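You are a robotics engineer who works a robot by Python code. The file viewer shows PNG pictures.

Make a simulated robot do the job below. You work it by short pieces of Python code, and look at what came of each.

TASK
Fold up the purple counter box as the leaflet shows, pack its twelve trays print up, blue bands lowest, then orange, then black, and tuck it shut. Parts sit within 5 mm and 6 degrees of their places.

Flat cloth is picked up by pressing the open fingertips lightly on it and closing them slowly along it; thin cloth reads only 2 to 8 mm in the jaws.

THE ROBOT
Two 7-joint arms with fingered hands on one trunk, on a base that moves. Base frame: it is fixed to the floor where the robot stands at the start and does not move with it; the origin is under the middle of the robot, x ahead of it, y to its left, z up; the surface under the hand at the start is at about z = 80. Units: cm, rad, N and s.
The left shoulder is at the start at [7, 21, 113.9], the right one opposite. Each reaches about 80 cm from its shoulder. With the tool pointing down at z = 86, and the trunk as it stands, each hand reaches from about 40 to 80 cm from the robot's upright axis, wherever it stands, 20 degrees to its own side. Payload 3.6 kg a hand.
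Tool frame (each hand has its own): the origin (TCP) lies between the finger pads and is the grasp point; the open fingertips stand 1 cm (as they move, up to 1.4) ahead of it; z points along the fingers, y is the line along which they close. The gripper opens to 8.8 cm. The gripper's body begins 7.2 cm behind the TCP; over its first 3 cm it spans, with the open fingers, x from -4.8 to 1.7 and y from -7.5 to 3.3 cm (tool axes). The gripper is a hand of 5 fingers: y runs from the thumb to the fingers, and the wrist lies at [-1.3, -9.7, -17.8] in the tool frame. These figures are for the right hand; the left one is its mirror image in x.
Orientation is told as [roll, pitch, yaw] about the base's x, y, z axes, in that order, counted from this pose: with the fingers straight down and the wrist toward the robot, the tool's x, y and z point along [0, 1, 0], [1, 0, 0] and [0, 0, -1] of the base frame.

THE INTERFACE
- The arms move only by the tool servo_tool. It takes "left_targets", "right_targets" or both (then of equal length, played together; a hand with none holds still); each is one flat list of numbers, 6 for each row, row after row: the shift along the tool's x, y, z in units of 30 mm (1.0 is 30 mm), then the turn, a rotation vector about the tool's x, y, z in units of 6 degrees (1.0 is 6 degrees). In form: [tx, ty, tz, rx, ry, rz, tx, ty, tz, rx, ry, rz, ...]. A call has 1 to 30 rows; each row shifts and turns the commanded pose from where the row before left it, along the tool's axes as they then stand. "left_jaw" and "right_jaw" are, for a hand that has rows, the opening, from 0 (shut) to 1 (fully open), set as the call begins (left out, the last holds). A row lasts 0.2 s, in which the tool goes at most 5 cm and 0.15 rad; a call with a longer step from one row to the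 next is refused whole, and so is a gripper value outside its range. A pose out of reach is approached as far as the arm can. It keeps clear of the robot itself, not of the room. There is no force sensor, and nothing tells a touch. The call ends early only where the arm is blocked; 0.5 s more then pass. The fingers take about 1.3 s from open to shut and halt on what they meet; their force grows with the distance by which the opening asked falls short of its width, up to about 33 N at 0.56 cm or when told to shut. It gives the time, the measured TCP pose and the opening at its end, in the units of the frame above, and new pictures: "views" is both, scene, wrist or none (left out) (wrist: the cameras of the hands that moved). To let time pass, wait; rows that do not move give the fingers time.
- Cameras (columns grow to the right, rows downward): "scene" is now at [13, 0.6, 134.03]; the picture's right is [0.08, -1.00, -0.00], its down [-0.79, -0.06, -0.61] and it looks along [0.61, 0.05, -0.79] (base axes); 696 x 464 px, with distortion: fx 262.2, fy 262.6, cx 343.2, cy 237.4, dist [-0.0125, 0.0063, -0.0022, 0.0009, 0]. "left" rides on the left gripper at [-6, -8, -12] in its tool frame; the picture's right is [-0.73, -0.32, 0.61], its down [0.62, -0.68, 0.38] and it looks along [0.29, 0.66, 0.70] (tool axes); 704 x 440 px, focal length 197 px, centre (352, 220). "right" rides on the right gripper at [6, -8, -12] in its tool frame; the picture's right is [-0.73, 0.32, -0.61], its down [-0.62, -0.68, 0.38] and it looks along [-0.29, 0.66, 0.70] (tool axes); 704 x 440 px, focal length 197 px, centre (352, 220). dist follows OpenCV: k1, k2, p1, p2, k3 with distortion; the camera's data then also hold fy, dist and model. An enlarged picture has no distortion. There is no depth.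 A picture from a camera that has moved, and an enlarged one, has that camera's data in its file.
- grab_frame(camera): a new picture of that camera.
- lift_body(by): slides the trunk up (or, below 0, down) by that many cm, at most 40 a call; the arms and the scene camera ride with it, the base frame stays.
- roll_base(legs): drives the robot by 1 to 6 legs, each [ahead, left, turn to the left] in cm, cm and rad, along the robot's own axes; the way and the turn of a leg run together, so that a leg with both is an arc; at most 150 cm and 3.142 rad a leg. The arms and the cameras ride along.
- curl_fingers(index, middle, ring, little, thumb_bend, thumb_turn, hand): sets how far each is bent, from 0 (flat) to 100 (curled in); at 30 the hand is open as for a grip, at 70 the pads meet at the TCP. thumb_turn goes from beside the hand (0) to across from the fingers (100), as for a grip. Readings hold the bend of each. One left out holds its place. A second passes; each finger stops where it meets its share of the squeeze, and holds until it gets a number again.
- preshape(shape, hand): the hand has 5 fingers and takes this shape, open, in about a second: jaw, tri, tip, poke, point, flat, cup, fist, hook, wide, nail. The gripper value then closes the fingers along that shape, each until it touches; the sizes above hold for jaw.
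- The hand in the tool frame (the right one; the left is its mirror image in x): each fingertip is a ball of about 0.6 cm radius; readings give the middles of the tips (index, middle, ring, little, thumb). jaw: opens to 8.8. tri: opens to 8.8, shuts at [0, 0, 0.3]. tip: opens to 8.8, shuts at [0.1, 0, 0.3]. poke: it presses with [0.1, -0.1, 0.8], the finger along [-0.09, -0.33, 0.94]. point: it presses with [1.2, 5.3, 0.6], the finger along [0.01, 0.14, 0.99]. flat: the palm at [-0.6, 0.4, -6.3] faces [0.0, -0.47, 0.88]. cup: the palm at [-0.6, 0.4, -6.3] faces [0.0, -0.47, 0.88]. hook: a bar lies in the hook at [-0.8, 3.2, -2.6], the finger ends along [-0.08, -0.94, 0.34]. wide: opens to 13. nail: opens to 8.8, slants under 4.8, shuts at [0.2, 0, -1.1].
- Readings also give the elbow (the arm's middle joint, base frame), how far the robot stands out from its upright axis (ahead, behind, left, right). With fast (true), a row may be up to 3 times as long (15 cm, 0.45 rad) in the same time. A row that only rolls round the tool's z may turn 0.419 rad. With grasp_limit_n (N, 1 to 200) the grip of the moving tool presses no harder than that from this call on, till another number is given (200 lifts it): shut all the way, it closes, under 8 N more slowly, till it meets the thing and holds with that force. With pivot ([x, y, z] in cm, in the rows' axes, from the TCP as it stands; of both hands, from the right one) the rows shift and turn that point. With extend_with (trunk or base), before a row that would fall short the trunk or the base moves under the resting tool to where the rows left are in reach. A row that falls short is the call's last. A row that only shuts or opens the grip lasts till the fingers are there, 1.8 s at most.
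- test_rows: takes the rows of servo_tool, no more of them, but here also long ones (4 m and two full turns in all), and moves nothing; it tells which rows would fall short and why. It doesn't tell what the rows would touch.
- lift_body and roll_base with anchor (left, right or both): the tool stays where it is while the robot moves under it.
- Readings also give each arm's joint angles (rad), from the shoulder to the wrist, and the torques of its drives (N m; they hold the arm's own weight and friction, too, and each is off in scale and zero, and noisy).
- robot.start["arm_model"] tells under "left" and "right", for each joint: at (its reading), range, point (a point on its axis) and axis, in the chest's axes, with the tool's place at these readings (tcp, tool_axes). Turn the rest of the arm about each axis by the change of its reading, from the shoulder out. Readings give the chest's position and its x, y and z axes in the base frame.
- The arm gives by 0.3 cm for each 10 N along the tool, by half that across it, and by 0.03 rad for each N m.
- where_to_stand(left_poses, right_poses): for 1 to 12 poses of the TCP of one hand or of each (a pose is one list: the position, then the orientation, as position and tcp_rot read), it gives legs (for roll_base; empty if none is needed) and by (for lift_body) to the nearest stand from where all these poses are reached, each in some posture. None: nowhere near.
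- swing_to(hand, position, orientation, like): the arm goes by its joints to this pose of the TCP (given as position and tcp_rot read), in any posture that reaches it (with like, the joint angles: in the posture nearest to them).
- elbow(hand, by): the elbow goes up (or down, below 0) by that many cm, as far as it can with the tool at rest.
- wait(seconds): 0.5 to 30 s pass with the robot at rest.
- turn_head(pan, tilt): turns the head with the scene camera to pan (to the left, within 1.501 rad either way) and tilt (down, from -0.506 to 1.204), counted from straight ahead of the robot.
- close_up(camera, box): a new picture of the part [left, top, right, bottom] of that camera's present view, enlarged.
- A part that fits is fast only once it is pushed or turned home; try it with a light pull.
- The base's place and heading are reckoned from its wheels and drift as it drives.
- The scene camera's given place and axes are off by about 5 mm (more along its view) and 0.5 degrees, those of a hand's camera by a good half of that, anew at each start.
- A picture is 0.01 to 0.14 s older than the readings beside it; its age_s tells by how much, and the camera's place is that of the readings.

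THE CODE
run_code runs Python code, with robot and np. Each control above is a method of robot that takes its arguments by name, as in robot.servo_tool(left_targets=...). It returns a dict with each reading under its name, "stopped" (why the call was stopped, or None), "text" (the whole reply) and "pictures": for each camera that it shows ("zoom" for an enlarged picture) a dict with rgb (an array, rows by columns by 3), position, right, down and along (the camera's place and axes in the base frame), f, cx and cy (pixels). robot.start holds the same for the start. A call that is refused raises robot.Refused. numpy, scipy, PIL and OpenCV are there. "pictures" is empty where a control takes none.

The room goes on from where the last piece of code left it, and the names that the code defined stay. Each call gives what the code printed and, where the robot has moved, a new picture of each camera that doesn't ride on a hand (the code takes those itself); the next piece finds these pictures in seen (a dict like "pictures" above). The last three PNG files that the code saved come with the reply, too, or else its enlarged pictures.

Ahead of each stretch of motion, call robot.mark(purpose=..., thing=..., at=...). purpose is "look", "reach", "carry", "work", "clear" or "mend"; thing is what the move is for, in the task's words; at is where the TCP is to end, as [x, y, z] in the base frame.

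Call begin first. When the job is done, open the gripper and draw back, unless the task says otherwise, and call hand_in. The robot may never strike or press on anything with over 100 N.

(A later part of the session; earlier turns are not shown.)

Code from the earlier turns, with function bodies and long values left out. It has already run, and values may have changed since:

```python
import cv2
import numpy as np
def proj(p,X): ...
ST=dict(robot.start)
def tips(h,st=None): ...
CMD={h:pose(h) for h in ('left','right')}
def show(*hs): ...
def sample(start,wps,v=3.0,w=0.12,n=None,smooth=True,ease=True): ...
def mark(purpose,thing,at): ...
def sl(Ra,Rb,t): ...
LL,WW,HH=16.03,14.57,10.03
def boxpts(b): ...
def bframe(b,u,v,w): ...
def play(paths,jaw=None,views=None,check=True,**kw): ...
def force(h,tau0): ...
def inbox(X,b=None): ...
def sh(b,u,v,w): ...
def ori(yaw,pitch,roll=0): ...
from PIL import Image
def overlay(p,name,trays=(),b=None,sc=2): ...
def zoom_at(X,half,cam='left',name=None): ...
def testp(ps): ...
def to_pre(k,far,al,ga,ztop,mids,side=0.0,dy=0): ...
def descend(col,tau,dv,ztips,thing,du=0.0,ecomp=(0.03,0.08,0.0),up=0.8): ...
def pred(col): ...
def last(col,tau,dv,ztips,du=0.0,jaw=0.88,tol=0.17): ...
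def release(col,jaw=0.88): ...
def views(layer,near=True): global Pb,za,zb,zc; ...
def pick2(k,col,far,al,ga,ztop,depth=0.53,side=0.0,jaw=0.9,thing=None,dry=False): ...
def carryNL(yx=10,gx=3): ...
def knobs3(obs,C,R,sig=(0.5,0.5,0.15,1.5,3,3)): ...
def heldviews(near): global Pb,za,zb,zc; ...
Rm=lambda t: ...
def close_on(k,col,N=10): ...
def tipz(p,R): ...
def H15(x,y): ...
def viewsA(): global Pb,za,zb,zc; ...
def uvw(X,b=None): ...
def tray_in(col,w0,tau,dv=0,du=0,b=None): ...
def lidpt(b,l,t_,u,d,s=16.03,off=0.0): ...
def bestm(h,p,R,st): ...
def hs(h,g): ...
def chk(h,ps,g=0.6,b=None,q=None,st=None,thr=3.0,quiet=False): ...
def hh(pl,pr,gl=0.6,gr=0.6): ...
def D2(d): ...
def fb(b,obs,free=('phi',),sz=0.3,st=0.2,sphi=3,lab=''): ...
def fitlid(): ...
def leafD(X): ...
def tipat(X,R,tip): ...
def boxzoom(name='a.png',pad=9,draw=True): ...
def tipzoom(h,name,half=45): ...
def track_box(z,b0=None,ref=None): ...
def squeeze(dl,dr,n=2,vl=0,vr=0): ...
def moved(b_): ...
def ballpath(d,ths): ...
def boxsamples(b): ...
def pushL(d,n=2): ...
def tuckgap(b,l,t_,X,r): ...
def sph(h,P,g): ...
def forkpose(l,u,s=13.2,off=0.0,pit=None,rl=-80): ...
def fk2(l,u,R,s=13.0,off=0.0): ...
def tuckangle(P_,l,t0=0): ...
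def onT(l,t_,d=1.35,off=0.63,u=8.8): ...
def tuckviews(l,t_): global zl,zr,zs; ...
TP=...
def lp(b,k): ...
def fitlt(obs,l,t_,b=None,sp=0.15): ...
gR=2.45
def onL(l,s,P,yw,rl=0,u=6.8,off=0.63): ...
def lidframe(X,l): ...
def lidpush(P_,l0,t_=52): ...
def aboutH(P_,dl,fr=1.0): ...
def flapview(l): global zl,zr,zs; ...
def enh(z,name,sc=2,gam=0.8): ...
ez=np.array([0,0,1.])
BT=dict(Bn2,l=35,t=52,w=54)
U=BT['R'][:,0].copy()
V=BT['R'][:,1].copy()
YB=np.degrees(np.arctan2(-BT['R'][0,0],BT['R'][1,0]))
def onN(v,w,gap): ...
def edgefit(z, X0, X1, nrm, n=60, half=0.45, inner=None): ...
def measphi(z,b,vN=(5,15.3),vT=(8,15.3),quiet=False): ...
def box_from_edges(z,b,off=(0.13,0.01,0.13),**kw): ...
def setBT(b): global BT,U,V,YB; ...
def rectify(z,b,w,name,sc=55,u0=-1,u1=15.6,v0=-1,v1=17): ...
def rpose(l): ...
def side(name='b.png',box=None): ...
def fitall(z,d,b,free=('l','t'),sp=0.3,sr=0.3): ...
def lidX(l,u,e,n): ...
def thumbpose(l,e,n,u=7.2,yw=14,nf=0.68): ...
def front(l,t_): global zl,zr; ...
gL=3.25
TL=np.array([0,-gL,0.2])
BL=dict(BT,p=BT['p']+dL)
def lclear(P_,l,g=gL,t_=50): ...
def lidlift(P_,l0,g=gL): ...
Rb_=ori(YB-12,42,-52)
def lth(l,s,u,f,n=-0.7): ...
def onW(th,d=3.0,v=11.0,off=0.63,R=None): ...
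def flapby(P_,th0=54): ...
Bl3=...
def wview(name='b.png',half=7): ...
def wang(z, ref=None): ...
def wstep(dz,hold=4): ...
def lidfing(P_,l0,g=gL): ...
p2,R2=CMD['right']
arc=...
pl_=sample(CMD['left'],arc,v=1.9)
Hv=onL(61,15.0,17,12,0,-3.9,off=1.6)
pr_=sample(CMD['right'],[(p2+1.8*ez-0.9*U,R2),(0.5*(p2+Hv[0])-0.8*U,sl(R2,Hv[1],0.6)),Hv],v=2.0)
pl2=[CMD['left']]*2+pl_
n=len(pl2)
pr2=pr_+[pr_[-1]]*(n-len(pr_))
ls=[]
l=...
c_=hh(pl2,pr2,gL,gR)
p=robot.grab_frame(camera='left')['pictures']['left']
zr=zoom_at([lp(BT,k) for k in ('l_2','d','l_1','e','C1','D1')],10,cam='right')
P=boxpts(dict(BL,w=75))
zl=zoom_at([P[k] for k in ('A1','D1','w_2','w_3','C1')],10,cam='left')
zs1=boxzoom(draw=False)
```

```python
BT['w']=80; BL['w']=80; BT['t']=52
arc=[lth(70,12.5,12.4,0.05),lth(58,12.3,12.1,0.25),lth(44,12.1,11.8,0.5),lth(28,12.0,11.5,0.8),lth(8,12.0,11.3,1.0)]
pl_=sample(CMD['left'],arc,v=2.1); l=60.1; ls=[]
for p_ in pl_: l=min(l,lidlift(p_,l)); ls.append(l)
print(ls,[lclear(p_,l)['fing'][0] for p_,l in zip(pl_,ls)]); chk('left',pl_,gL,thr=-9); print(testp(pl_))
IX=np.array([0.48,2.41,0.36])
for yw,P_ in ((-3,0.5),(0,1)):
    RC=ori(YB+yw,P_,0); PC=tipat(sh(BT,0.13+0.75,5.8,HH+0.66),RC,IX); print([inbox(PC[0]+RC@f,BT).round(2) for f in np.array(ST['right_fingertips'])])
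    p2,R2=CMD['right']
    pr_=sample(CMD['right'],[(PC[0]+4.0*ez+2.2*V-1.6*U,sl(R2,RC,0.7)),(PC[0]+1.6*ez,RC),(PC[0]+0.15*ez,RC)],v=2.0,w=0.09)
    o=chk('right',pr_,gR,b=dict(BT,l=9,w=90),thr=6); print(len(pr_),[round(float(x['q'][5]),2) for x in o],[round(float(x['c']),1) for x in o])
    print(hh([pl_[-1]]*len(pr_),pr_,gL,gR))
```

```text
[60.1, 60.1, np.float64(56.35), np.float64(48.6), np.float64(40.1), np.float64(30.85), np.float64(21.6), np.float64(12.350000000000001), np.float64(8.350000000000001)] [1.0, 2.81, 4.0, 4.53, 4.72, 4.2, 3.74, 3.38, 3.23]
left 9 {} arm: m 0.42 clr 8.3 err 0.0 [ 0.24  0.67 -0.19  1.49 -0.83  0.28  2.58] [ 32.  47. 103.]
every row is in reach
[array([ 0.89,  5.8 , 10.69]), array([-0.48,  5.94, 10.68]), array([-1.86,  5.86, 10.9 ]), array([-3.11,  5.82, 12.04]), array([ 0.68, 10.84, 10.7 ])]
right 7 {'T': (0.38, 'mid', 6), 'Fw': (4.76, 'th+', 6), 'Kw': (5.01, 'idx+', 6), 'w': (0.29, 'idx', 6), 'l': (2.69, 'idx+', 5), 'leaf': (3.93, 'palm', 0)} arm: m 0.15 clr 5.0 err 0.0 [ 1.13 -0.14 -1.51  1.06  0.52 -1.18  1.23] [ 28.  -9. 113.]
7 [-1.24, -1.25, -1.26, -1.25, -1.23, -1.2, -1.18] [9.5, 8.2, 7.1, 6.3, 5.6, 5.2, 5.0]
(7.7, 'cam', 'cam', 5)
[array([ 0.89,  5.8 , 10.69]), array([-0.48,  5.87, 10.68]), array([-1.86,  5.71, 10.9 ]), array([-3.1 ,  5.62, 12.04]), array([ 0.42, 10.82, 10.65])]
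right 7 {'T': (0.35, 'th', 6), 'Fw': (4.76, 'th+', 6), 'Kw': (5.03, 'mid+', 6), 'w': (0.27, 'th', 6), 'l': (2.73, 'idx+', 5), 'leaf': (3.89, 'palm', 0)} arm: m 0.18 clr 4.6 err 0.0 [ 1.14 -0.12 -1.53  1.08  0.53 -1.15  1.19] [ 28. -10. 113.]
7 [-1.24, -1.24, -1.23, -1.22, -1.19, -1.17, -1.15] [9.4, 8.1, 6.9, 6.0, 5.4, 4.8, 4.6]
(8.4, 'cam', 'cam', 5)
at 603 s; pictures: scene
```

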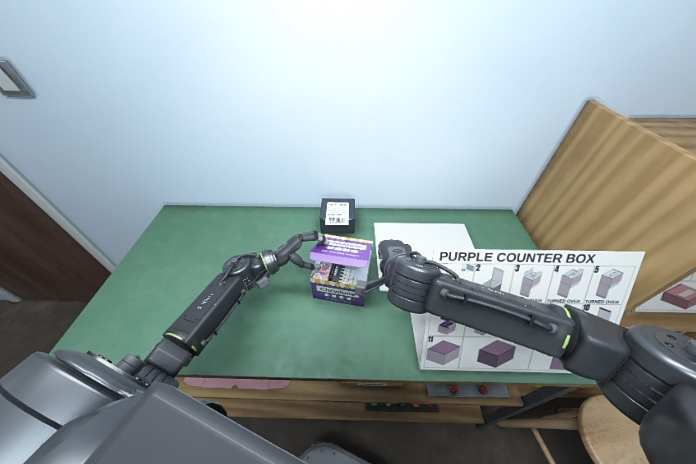

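```python
RC=ori(YB-2,0.5,0); PC=tipat(sh(BT,0.13+0.72,4.7,HH+0.66),RC,IX)
pr_=sample(CMD['right'],[(PC[0]+4.0*ez+2.4*V-1.8*U,sl(R2,RC,0.7)),(PC[0]+1.6*ez+0.2*V,RC),(PC[0]+0.2*ez,RC)],v=2.0,w=0.09)
pr2=[CMD['right']]*5+pr_; n=len(pr2); pl2=pl_+[pl_[-1]]*(n-len(pl_)); ls2=ls+[ls[-1]]*(n-len(ls))
o=chk('right',pr2,gR,b=[dict(BT,l=l+4,w=90) for l in ls2],thr=6); c_=hh(pl2,pr2,gL,gR); print(c_)
assert c_[0]>3 and min(x['c'] for x in o)>3.5
mark('mend','dust flaps',pr2[-1][0])
r=play({'left':pl2,'right':pr2}); show(); print(inbox(tips('right'),BT).round(2))
tauR=np.array(ST['right_joint torques'])
BT['l']=9; P=boxpts(dict(BL,l=9))
zl=zoom_at([P[k] for k in ('A1','w_3','B1','l_1','l_2')],14,cam='left'); overlay(zl,'b.png',[],None,sc=2); print({k:(proj(zl,lp(dict(Bl3,l=9,w=85),k))[0]*2).round(0).tolist() for k in ('A1','B1','w_3','n_1','l_1','l_2')})
P=boxpts(BT); zr=zoom_at([P[k] for k in ('D1','A1')]+[sh(BT,5,14,HH),sh(BT,5,0,HH)],10,cam='right'); overlay(zr,'c.png',[],dict(BT,w=90),sc=2)
```

```text
right 12 {'T': (0.44, 'mid', 11), 'Fw': (5.67, 'th', 8), 'Kw': (4.03, 'idx+', 11), 'w': (0.34, 'idx', 11), 'l': (1.34, 'idx+', 10), 'leaf': (3.7, 'palm', 4)} arm: m 0.18 clr 4.4 err 0.0 [ 1.14 -0.16 -1.51  0.99  0.55 -1.13  1.18] [ 28.  -9. 114.]
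(7.8, 'cam', 'cam', 10)
left p [ 70.05  18.57 103.54] z [ 0.22 -0.95 -0.24] y [0.89 0.09 0.44] err [-0.03 -0.01  0.11] 0.1deg gap 5.13 q [ 0.24  0.69 -0.21  1.51 -0.78  0.25  2.55]
right p [60.37  8.12 91.47] z [ 0.01 -0.   -1.  ] y [ 0.97 -0.24  0.01] err [-0.06 -0.    0.16] 0.2deg gap 3.57 q [ 1.14 -0.15 -1.5   1.02  0.54 -1.15  1.18]
[[ 0.85  4.76 11.05]
 [-0.52  4.87 11.04]
 [-1.9   4.76 11.26]
 [-3.15  4.7  12.4 ]
 [ 0.54  9.79 11.06]]
{'A1': [813.0, 800.0], 'B1': [181.0, 820.0], 'w_3': [696.0, 834.0], 'n_1': [257.0, 868.0], 'l_1': [1208.0, 260.0], 'l_2': [512.0, 56.0]}
at 606 s; pictures: scene, b.png, c.png
```

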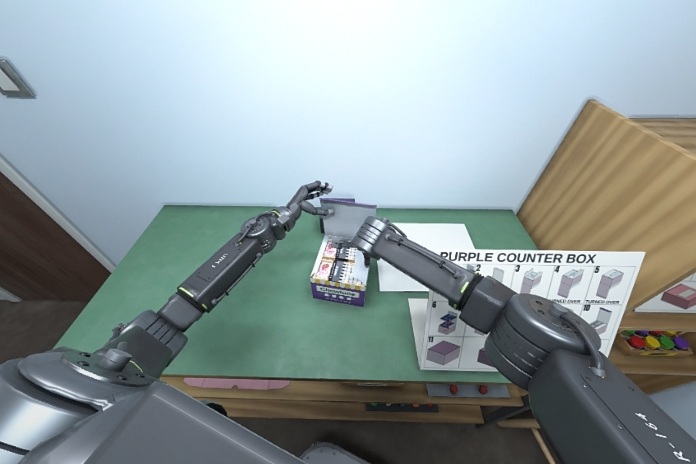

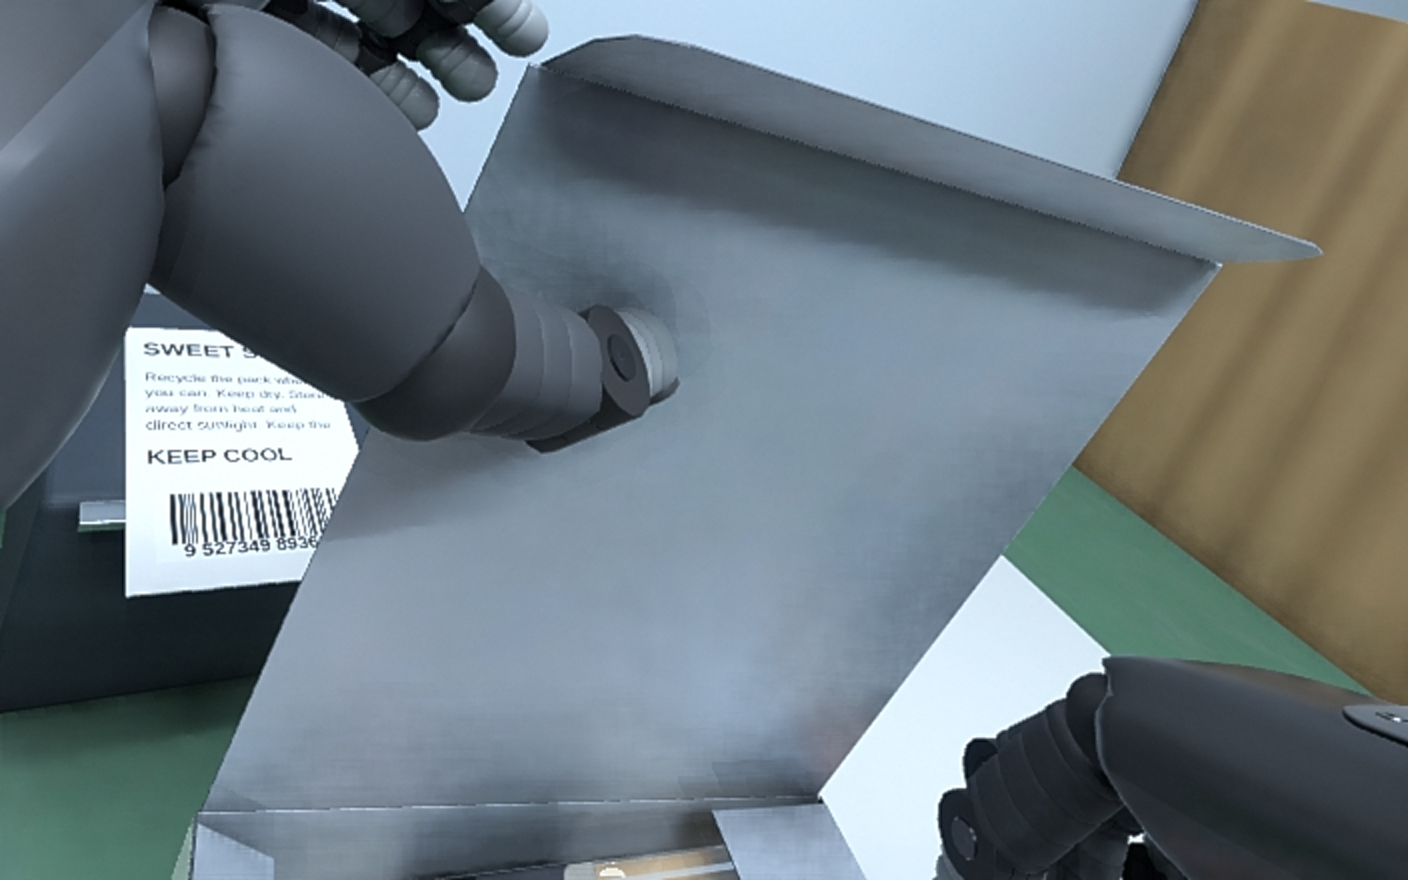

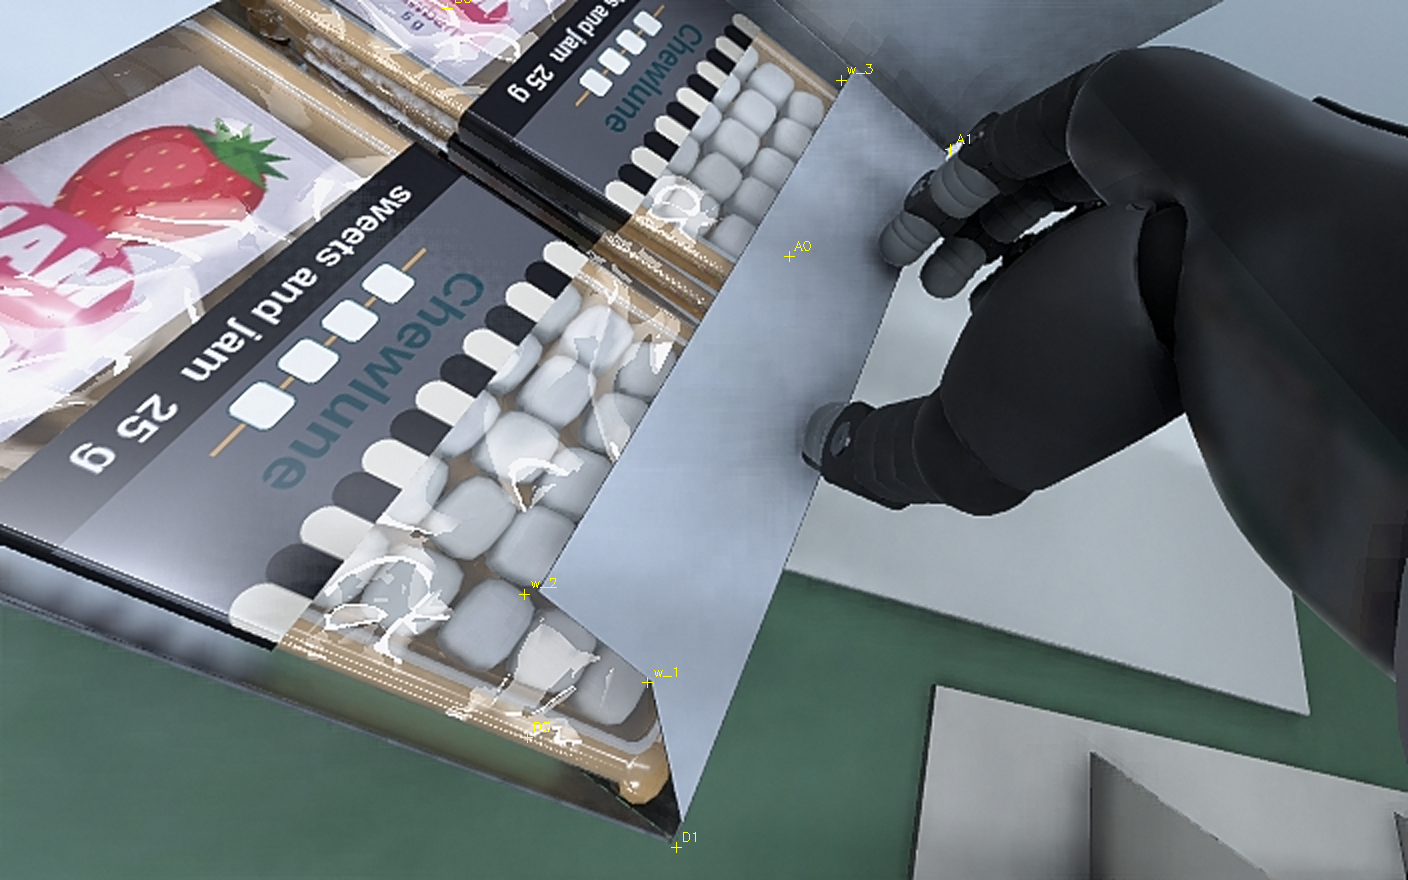

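```python
Bl3=fitall(zl,{'B1':(196,813),'A1':(819,798),'l_2':(528,65),'l_1':(1220,264),'n_1':(274,858)},dict(Bl3,l=9,w=80,n=90),free=('l',),sp=0.4,sr=0.5)
zw=wview(); print('rest',wang(zw))
mark('mend','dust flaps',CMD['right'][0]-0.9*ez)
p,R=CMD['right']; play({'right':[(p-0.3*ez,R),(p-0.55*ez,R),(p-0.75*ez,R),(p-0.75*ez,R)]},check=False)
print(force('right',tauR).round(1),inbox(tips('right'),BT)[[0,1,4]].round(2),ST['right_bend']); show('right')
zw=wview(); print(wang(zw))
```

```text
shift uvw [-0.21 -0.11  0.01] rot [-0.04  0.08 -0.23] {'l': '9.6+-0.5'} {'B1': [1.0, -1.0], 'A1': [1.0, -2.0], 'l_2': [-0.0, -1.0], 'l_1': [-0.0, 2.0], 'n_1': [-2.0, 2.0]}
80 (209, 275) 85 (174, 336) 90 (144, 397) 95 (119, 458) A1 [715. 182.]
rest 79.8
[-2.5 -1.3 -5.9] [[ 0.96  4.84 10.79]
 [-0.46  4.94 10.67]
 [ 0.63  9.72 10.69]] [54.0, 53.0, 53.0, 54.0, 53.0, 100.0]
right p [60.32  8.19 91.11] z [ 0.01  0.   -1.  ] y [ 0.97 -0.24  0.  ] err [-0.11  0.07  0.55] 0.3deg gap 3.69 q [ 1.14 -0.15 -1.5   1.    0.54 -1.14  1.17]
80 (224, 232) 85 (189, 292) 90 (160, 353) 95 (136, 413) A1 [724. 142.]
90.6
at 607 s; pictures: scene, b.png
```

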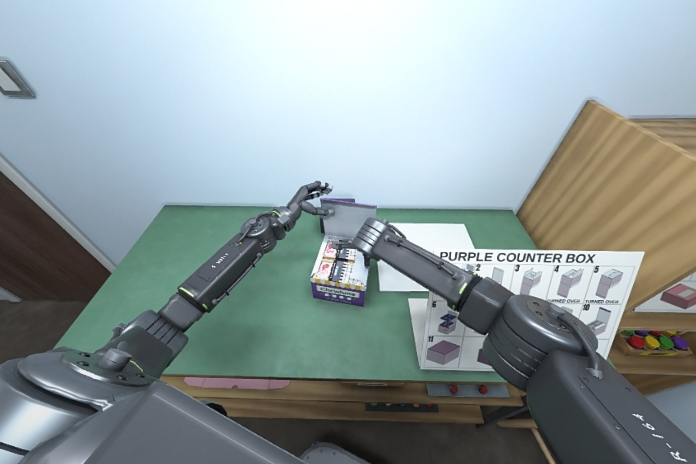

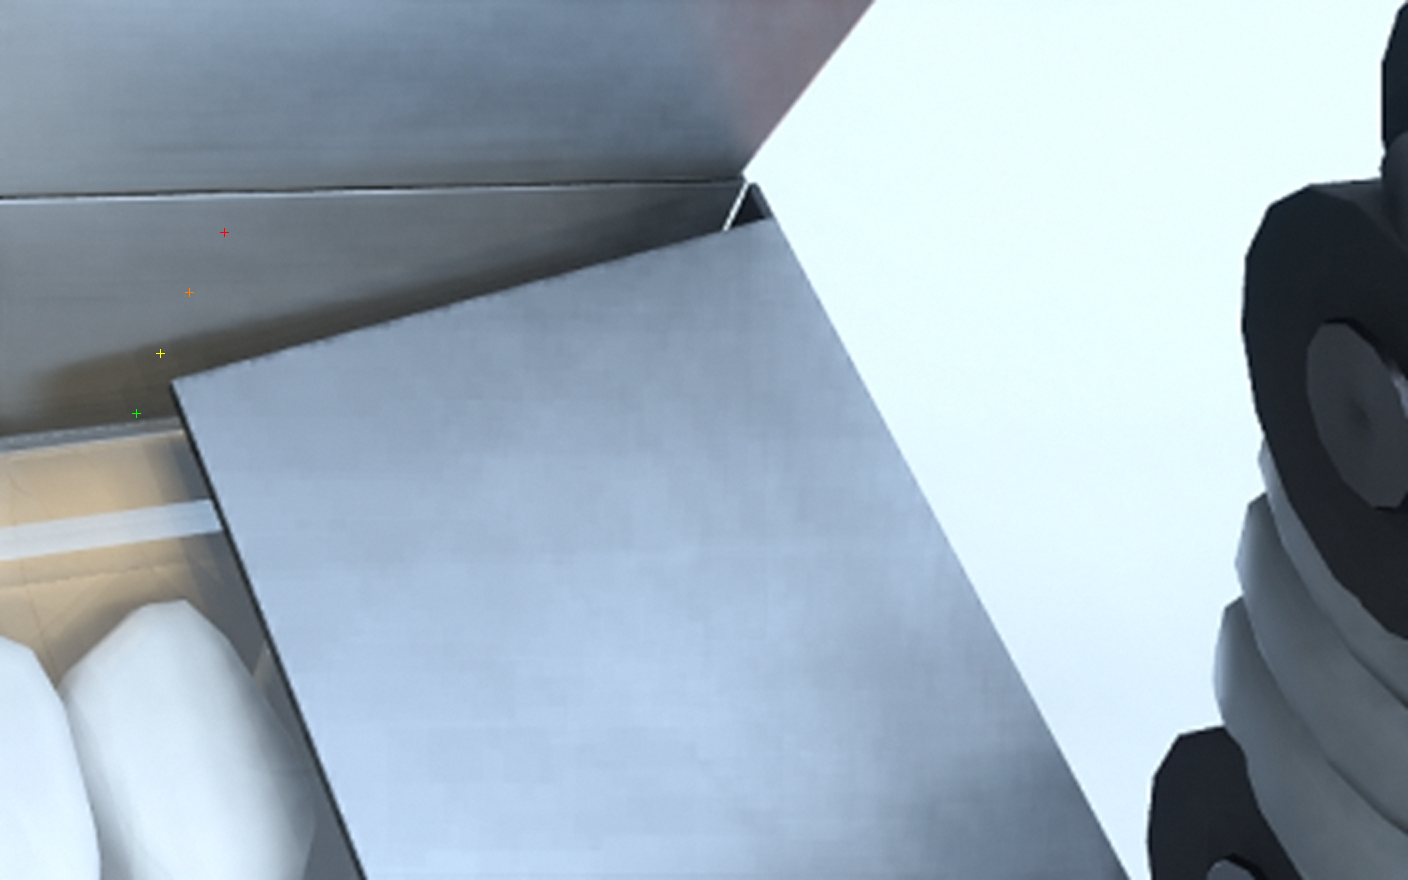

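```python
p,R=CMD['right']; play({'right':[(p-0.32*ez,R)]*20},check=False)
print(force('right',tauR).round(1),inbox(tips('right'),BT)[[0,1,4]].round(2),ST['right_bend']); show('right')
zw0=wview('c.png'); print(wang(zw0))
p,R=CMD['right']; mark('clear','dust flaps',p+1.7*ez)
play({'right':[(p+0.7*ez,R),(p+1.7*ez,R),(p+1.7*ez,R)]},check=False)
print(inbox(tips('right'),BT)[[0,1,4]].round(2),ST['right_bend']); zw=wview(); print(wang(zw))
```

```text
[ -2.   -0.3 -12.7] [[ 1.03  4.58 10.7 ]
 [-0.48  4.85 10.61]
 [ 0.59  9.83 10.71]] [53.0, 53.0, 53.0, 54.0, 51.0, 100.0]
right p [60.4   8.15 91.05] z [ 0.01  0.   -1.  ] y [ 0.97 -0.24  0.  ] err [-0.03  0.03  0.81] 0.4deg gap 3.86 q [ 1.13 -0.16 -1.5   0.98  0.54 -1.13  1.17]
80 (224, 233) 85 (190, 294) 90 (160, 354) 95 (137, 414) A1 [725. 144.]
90.7
[[ 0.99  4.56 11.29]
 [-0.33  4.81 11.3 ]
 [ 0.71  9.58 11.25]] [52.0, 53.0, 53.0, 54.0, 54.0, 100.0]
80 (217, 275) 85 (182, 336) 90 (153, 396) 95 (129, 456) A1 [715. 184.]
82.1
at 613 s; pictures: scene, c.png, b.png
```

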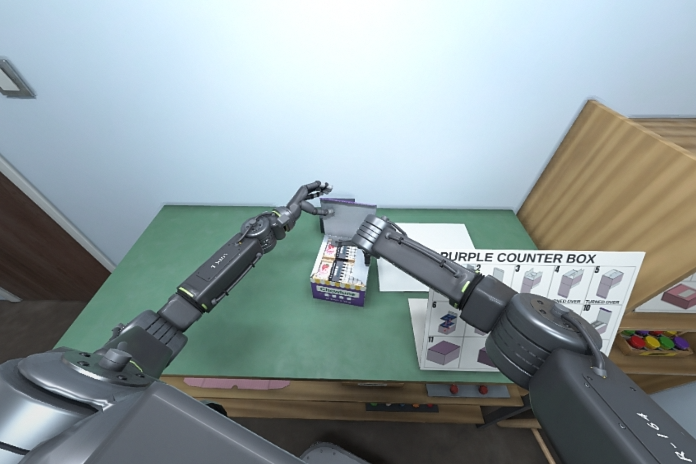

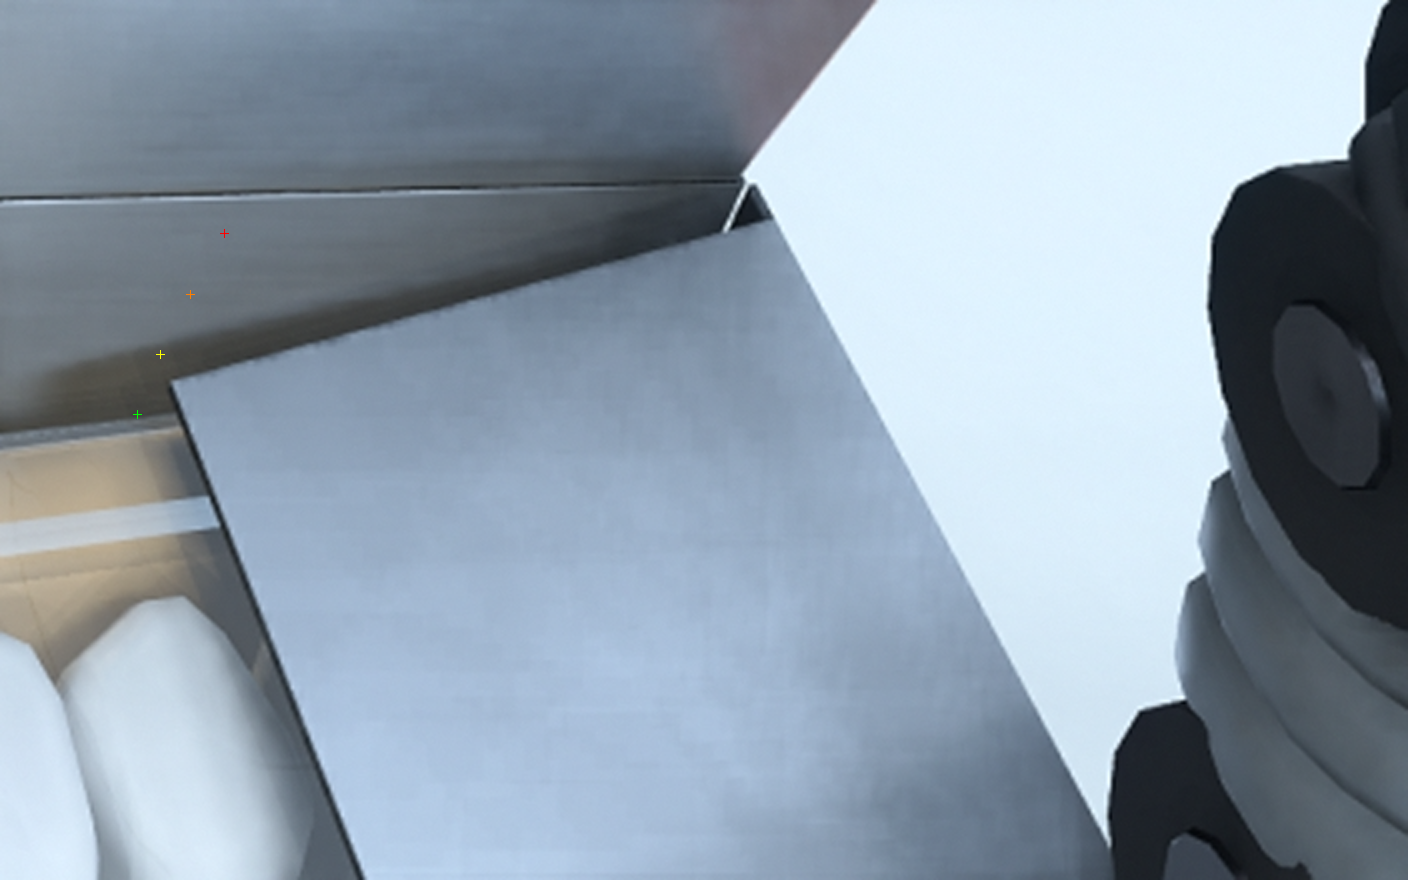

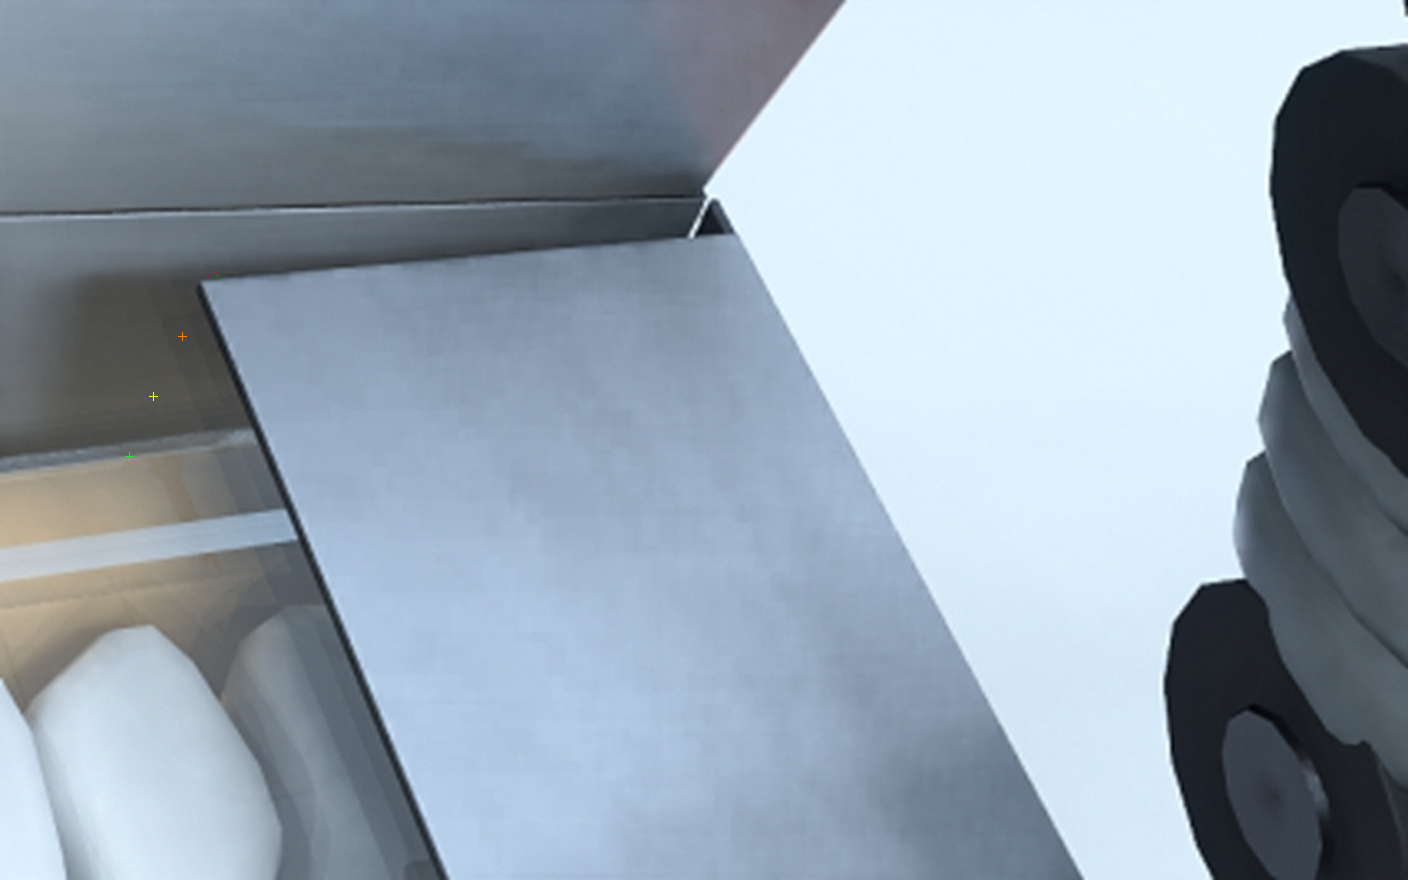

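```python
P=boxpts(BT); b9=dict(BT,l=9.6,t=52)
zs1=zoom_at([lp(b9,k) for k in ('l_1','l_2','d','e','C0','D0')],8,cam='scene'); overlay(zs1,'a.png',[],None,sc=2)
zl=zoom_at([lp(dict(Bl3,t=52),k) for k in ('l_1','l_2','d','e','f','g')],16,cam='left'); overlay(zl,'b.png',[],None,sc=2)
print({k:(proj(zl,lp(dict(Bl3,t=52),k))[0]*2).round(0).tolist() for k in TP})
BT['l']=9.6; BT['w']=81; BL['w']=81
def onK(dl,h,u=8.6,l=None,R=None): return tipat(lidX(BT['l'] if l is None else l,u,16.0+h,-dl),RK if R is None else R,IX)
p2,R2=CMD['right']
for yw,P_,rl in ((8,20,-12),(8,20,12),(12,16,-12),(4,16,-12)):
    RK=ori(YB+yw,P_,rl); K0=onK(0.25,1.0); print((yw,P_,rl),[(lidframe(K0[0]+RK@f,9.6)-[0,16,0]).round(2).tolist() for f in np.array(ST['right_fingertips'])])
    W_=[(p2+3.5*ez+2.5*V+0.8*U,sl(R2,RK,0.15)),(onK(5.5,-3,u=5)[0],sl(R2,RK,0.6)),onK(4.2,2.6,u=7.2),onK(1.2,3.0,u=8.4),onK(0.25,1.5)]
    ps=sample(CMD['right'],W_,v=2.6); o=chk('right',ps,gR,thr=4); print(len(ps),hh([CMD['left']]*len(ps),ps,gL,gR),min(tuckgap(BT,9.6,52,*sph('right',p_,gR)[:2])[0] for p_ in ps[:-1]).round(2))
```

```text
{'l_2': [106.0, 296.0], 'l_1': [1157.0, 605.0], 'a': [122.0, 300.0], 'b': [201.0, 269.0], 'c': [261.0, 268.0], 'd': [341.0, 282.0], 'e': [1302.0, 590.0], 'f': [1309.0, 600.0], 'g': [1278.0, 604.0], 'h': [1149.0, 603.0]}
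(8, 20, -12) [[8.58, 1.01, -0.11], [7.25, 1.23, -0.18], [5.95, 1.72, 0.06], [4.94, 3.07, 0.06], [7.49, 0.18, -4.95]]
right 10 {'T': (1.95, 'mid', 0), 'w': (1.79, 'idx', 0), 'l': (0.97, 'idx', 9)} arm: m 0.02 clr 5.4 err 0.0 [ 1.5  -0.33 -1.7   1.07  0.55 -1.25  1.28] [ 31.  -4. 124.]
10 (3.9, 'cam', 'cam', 9) 1.04
(8, 20, 12) [[8.59, 1.0, -0.1], [7.28, 0.67, -0.08], [5.92, 0.59, 0.28], [4.46, 1.42, 0.43], [7.51, -0.01, -4.91]]
right 10 {'T': (1.91, 'mid', 0), 'w': (1.78, 'idx', 0), 'l': (0.55, 'mid', 9)} arm: m 0.17 clr 5.2 err 0.0 [ 1.27 -0.1  -1.4   1.28  0.41 -1.01  1.24] [ 29. -11. 118.]
10 (5.1, 'th', 'idx', 9) 0.88
(12, 16, -12) [[8.59, 1.0, -0.1], [7.26, 1.22, -0.07], [5.99, 1.69, 0.3], [4.97, 3.03, 0.46], [7.16, 0.5, -4.9]]
right 10 {'T': (1.94, 'mid', 0), 'w': (1.78, 'idx', 0), 'l': (0.97, 'idx', 9)} arm: m 0.02 clr 5.4 err 0.0 [ 1.44 -0.31 -1.56  1.06  0.52 -1.24  1.09] [ 30.  -5. 122.]
10 (5.0, 'th', 'idx', 9) 1.04
(4, 16, -12) [[8.57, 1.0, -0.11], [7.25, 1.25, -0.26], [5.95, 1.75, -0.06], [4.96, 3.12, -0.04], [7.8, 0.53, -5.05]]
right 10 {'T': (1.96, 'mid', 0), 'w': (1.8, 'idx', 0), 'l': (0.96, 'idx', 9)} arm: m 0.02 clr 5.4 err 1.6 [ 1.52 -0.38 -1.68  0.96  0.64 -1.3   1.25] [ 30.  -3. 124.]
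10 (3.9, 'cam', 'cam', 9) 1.05
at 613 s; pictures: a.png, b.png
```

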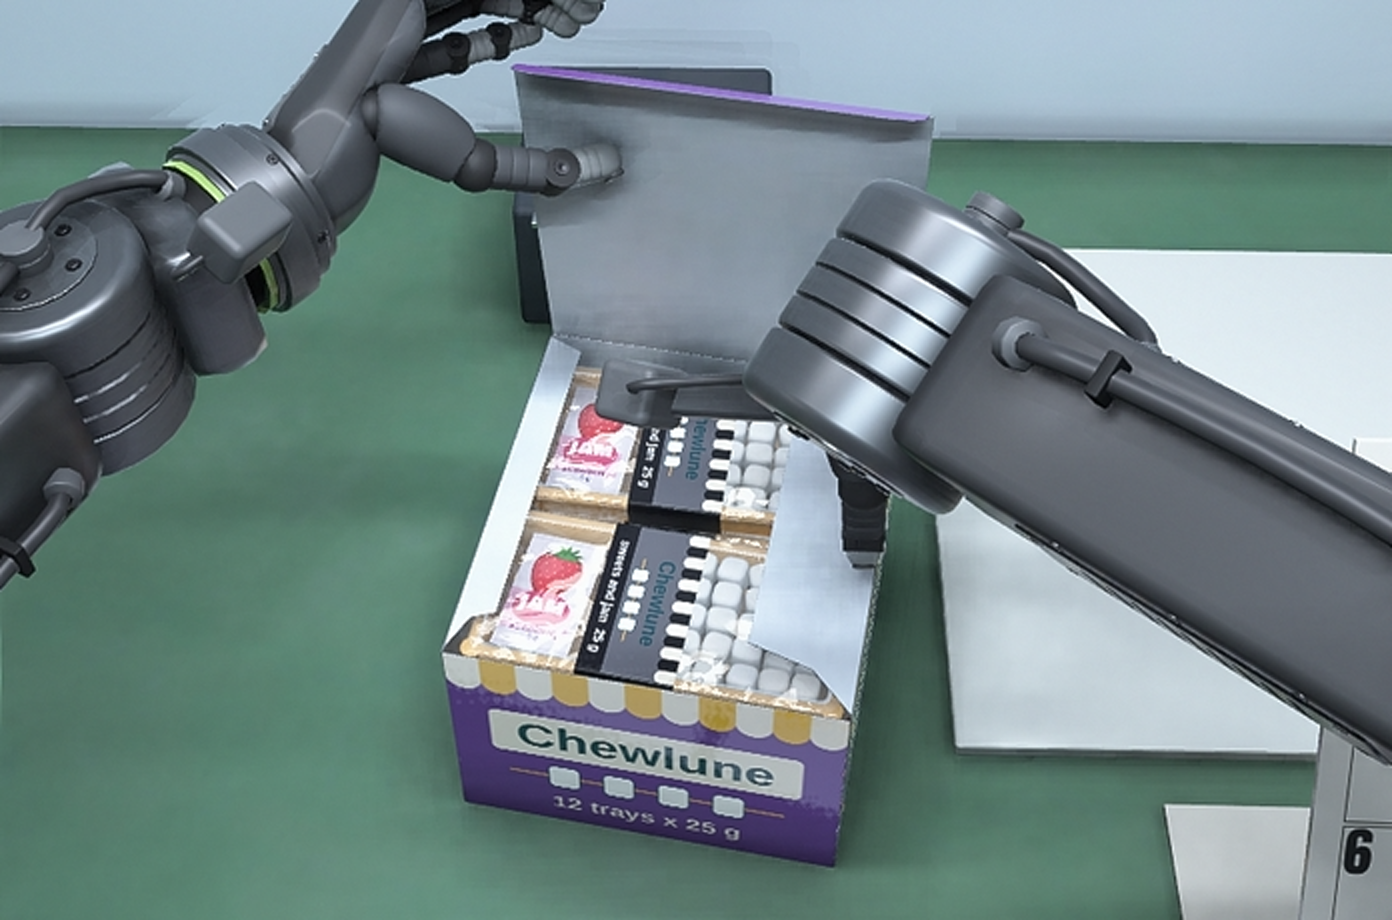

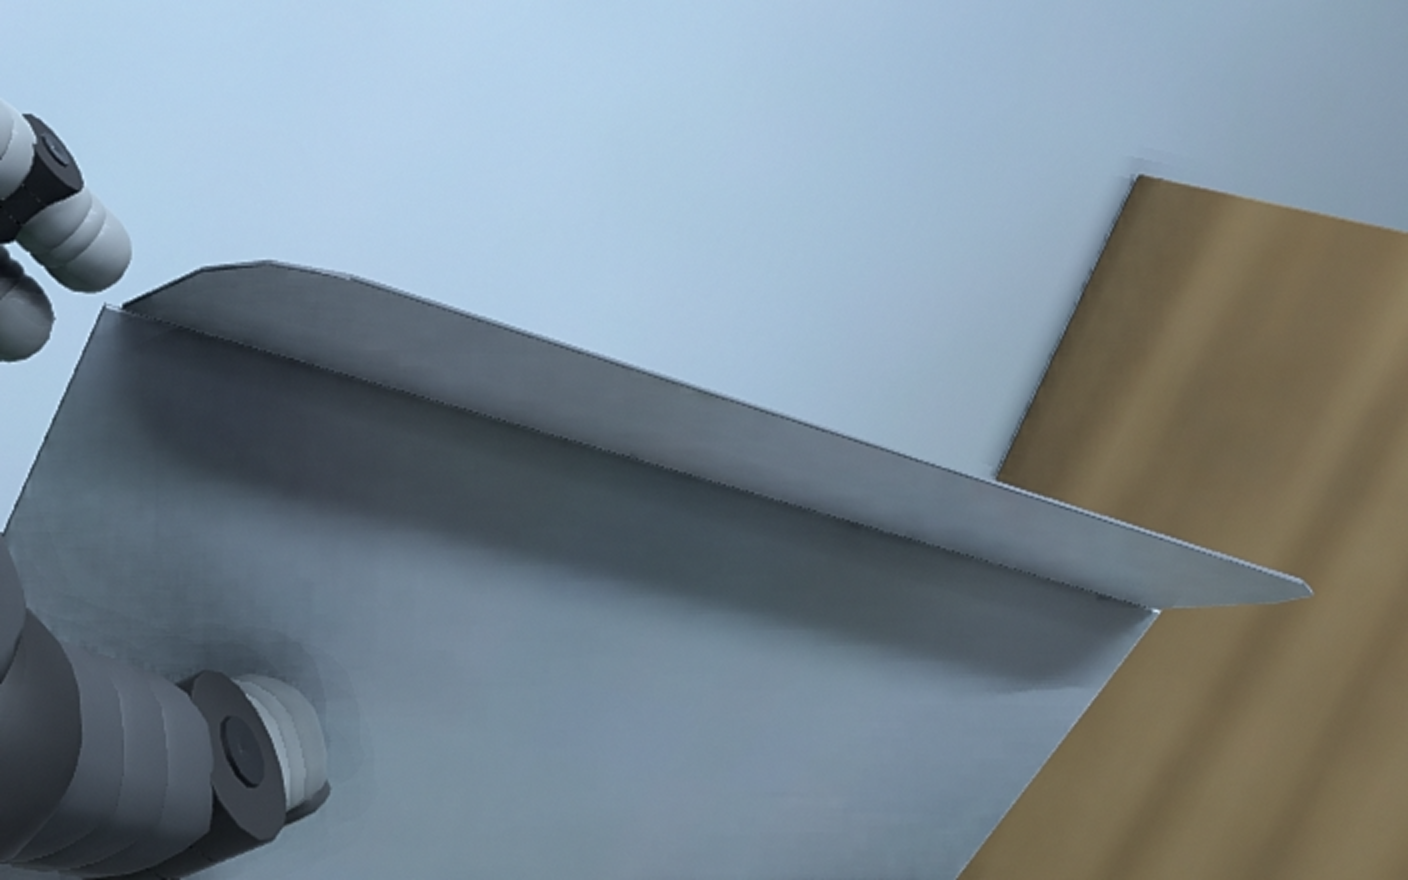

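```python
FT=np.array(ST['right_fingertips']); MD=FT[1]; print(FT)
RK=ori(YB+6,24,4)
def onK(dl,h,u=7.8,l=None): return tipat(lidX(BT['l'] if l is None else l,u,16.0+h,-dl),RK,MD)
K0=onK(0.25,1.0); print([(lidframe(K0[0]+RK@f,9.6)-[0,16,0]).round(2).tolist() for f in FT])
W_=[(p2+3.5*ez+2.0*V+0.8*U,sl(R2,RK,0.2)),(onK(5.0,-3,u=4)[0],sl(R2,RK,0.7)),onK(4.0,2.4,u=6.2),onK(1.2,2.9,u=7.5),onK(0.25,1.6)]
ps=sample(CMD['right'],W_,v=2.4); o=chk('right',ps,gR,thr=4); c_=hh([CMD['left']]*len(ps),ps,gL,gR); print(len(ps),c_,[round(float(tuckgap(BT,9.6,52,*sph('right',p_,gR)[:2])[0]),2) for p_ in ps],[round(float(x['q'][5]),2) for x in o])
assert c_[0]>3 and min(x['m'] for x in o)>0.06
mark('reach','tuck',ps[-1][0])
r=play({'right':ps}); show('right'); tauR=np.array(ST['right_joint torques'])
def tview(t_):
    global zl,zr
    zl=zoom_at([lp(dict(Bl3,t=t_),k) for k in ('l_1','l_2','d','e','f','g')],16,cam='left'); overlay(zl,'b.png',[],None,sc=2)
    zr=zoom_at([lp(dict(BT,t=t_),k) for k in ('l_2','l_1','d','e','c')],10,cam='right'); overlay(zr,'c.png',[],None,sc=2)
    print([(lidframe(x,BT['l'])-[0,16,0]).round(2).tolist() for x in tips('right')[:3]],'F',(force('right',tauR)@BT['R']).round(1))
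tview(52)
print({k:(proj(zr,lp(BT,k))[0]*2).round(0).tolist() for k in TP})
```

```text
[[ 0.44  2.55  0.38]
 [-0.89  2.34  0.37]
 [-2.27  2.5   0.15]
 [-3.51  2.61 -0.99]
 [ 0.   -2.46  0.38]]
[[9.14, 1.16, -0.2], [7.8, 1.0, -0.25], [6.43, 1.13, 0.02], [5.08, 2.16, -0.0], [8.22, -0.13, -4.98]]
right 11 {'T': (1.93, 'mid', 0), 'w': (1.75, 'th', 0), 'l': (1.01, 'mid', 10)} arm: m 0.13 clr 5.2 err 0.0 [ 1.3  -0.19 -1.47  1.25  0.29 -1.15  1.32] [ 29.  -8. 118.]
11 (5.0, 'th', 'idx', 10) [5.92, 5.07, 3.77, 3.04, 1.94, 1.36, 1.73, 1.91, 1.25, 1.0, 0.58] [-1.19, -1.24, -1.25, -1.26, -1.26, -1.27, -1.28, -1.29, -1.25, -1.18, -1.15]
right p [ 63.55  15.64 106.92] z [ 0.41  0.02 -0.91] y [ 0.91 -0.09  0.41] err [-0.06  0.06  0.06] 0.3deg gap 3.59 q [ 1.35 -0.17 -1.53  1.27  0.33 -1.15  1.38]
[[9.2, 1.82, -0.27], [7.86, 1.67, -0.31], [6.48, 1.81, -0.04]] F [0. 0. 0.]
{'l_2': [270.0, 77.0], 'l_1': [1134.0, 791.0], 'a': [280.0, 85.0], 'b': [271.0, 81.0], 'c': [288.0, 97.0], 'd': [329.0, 131.0], 'e': [1146.0, 807.0], 'f': [1172.0, 827.0], 'g': [1171.0, 826.0], 'h': [1126.0, 785.0]}
at 615 s; pictures: scene, b.png, c.png
```

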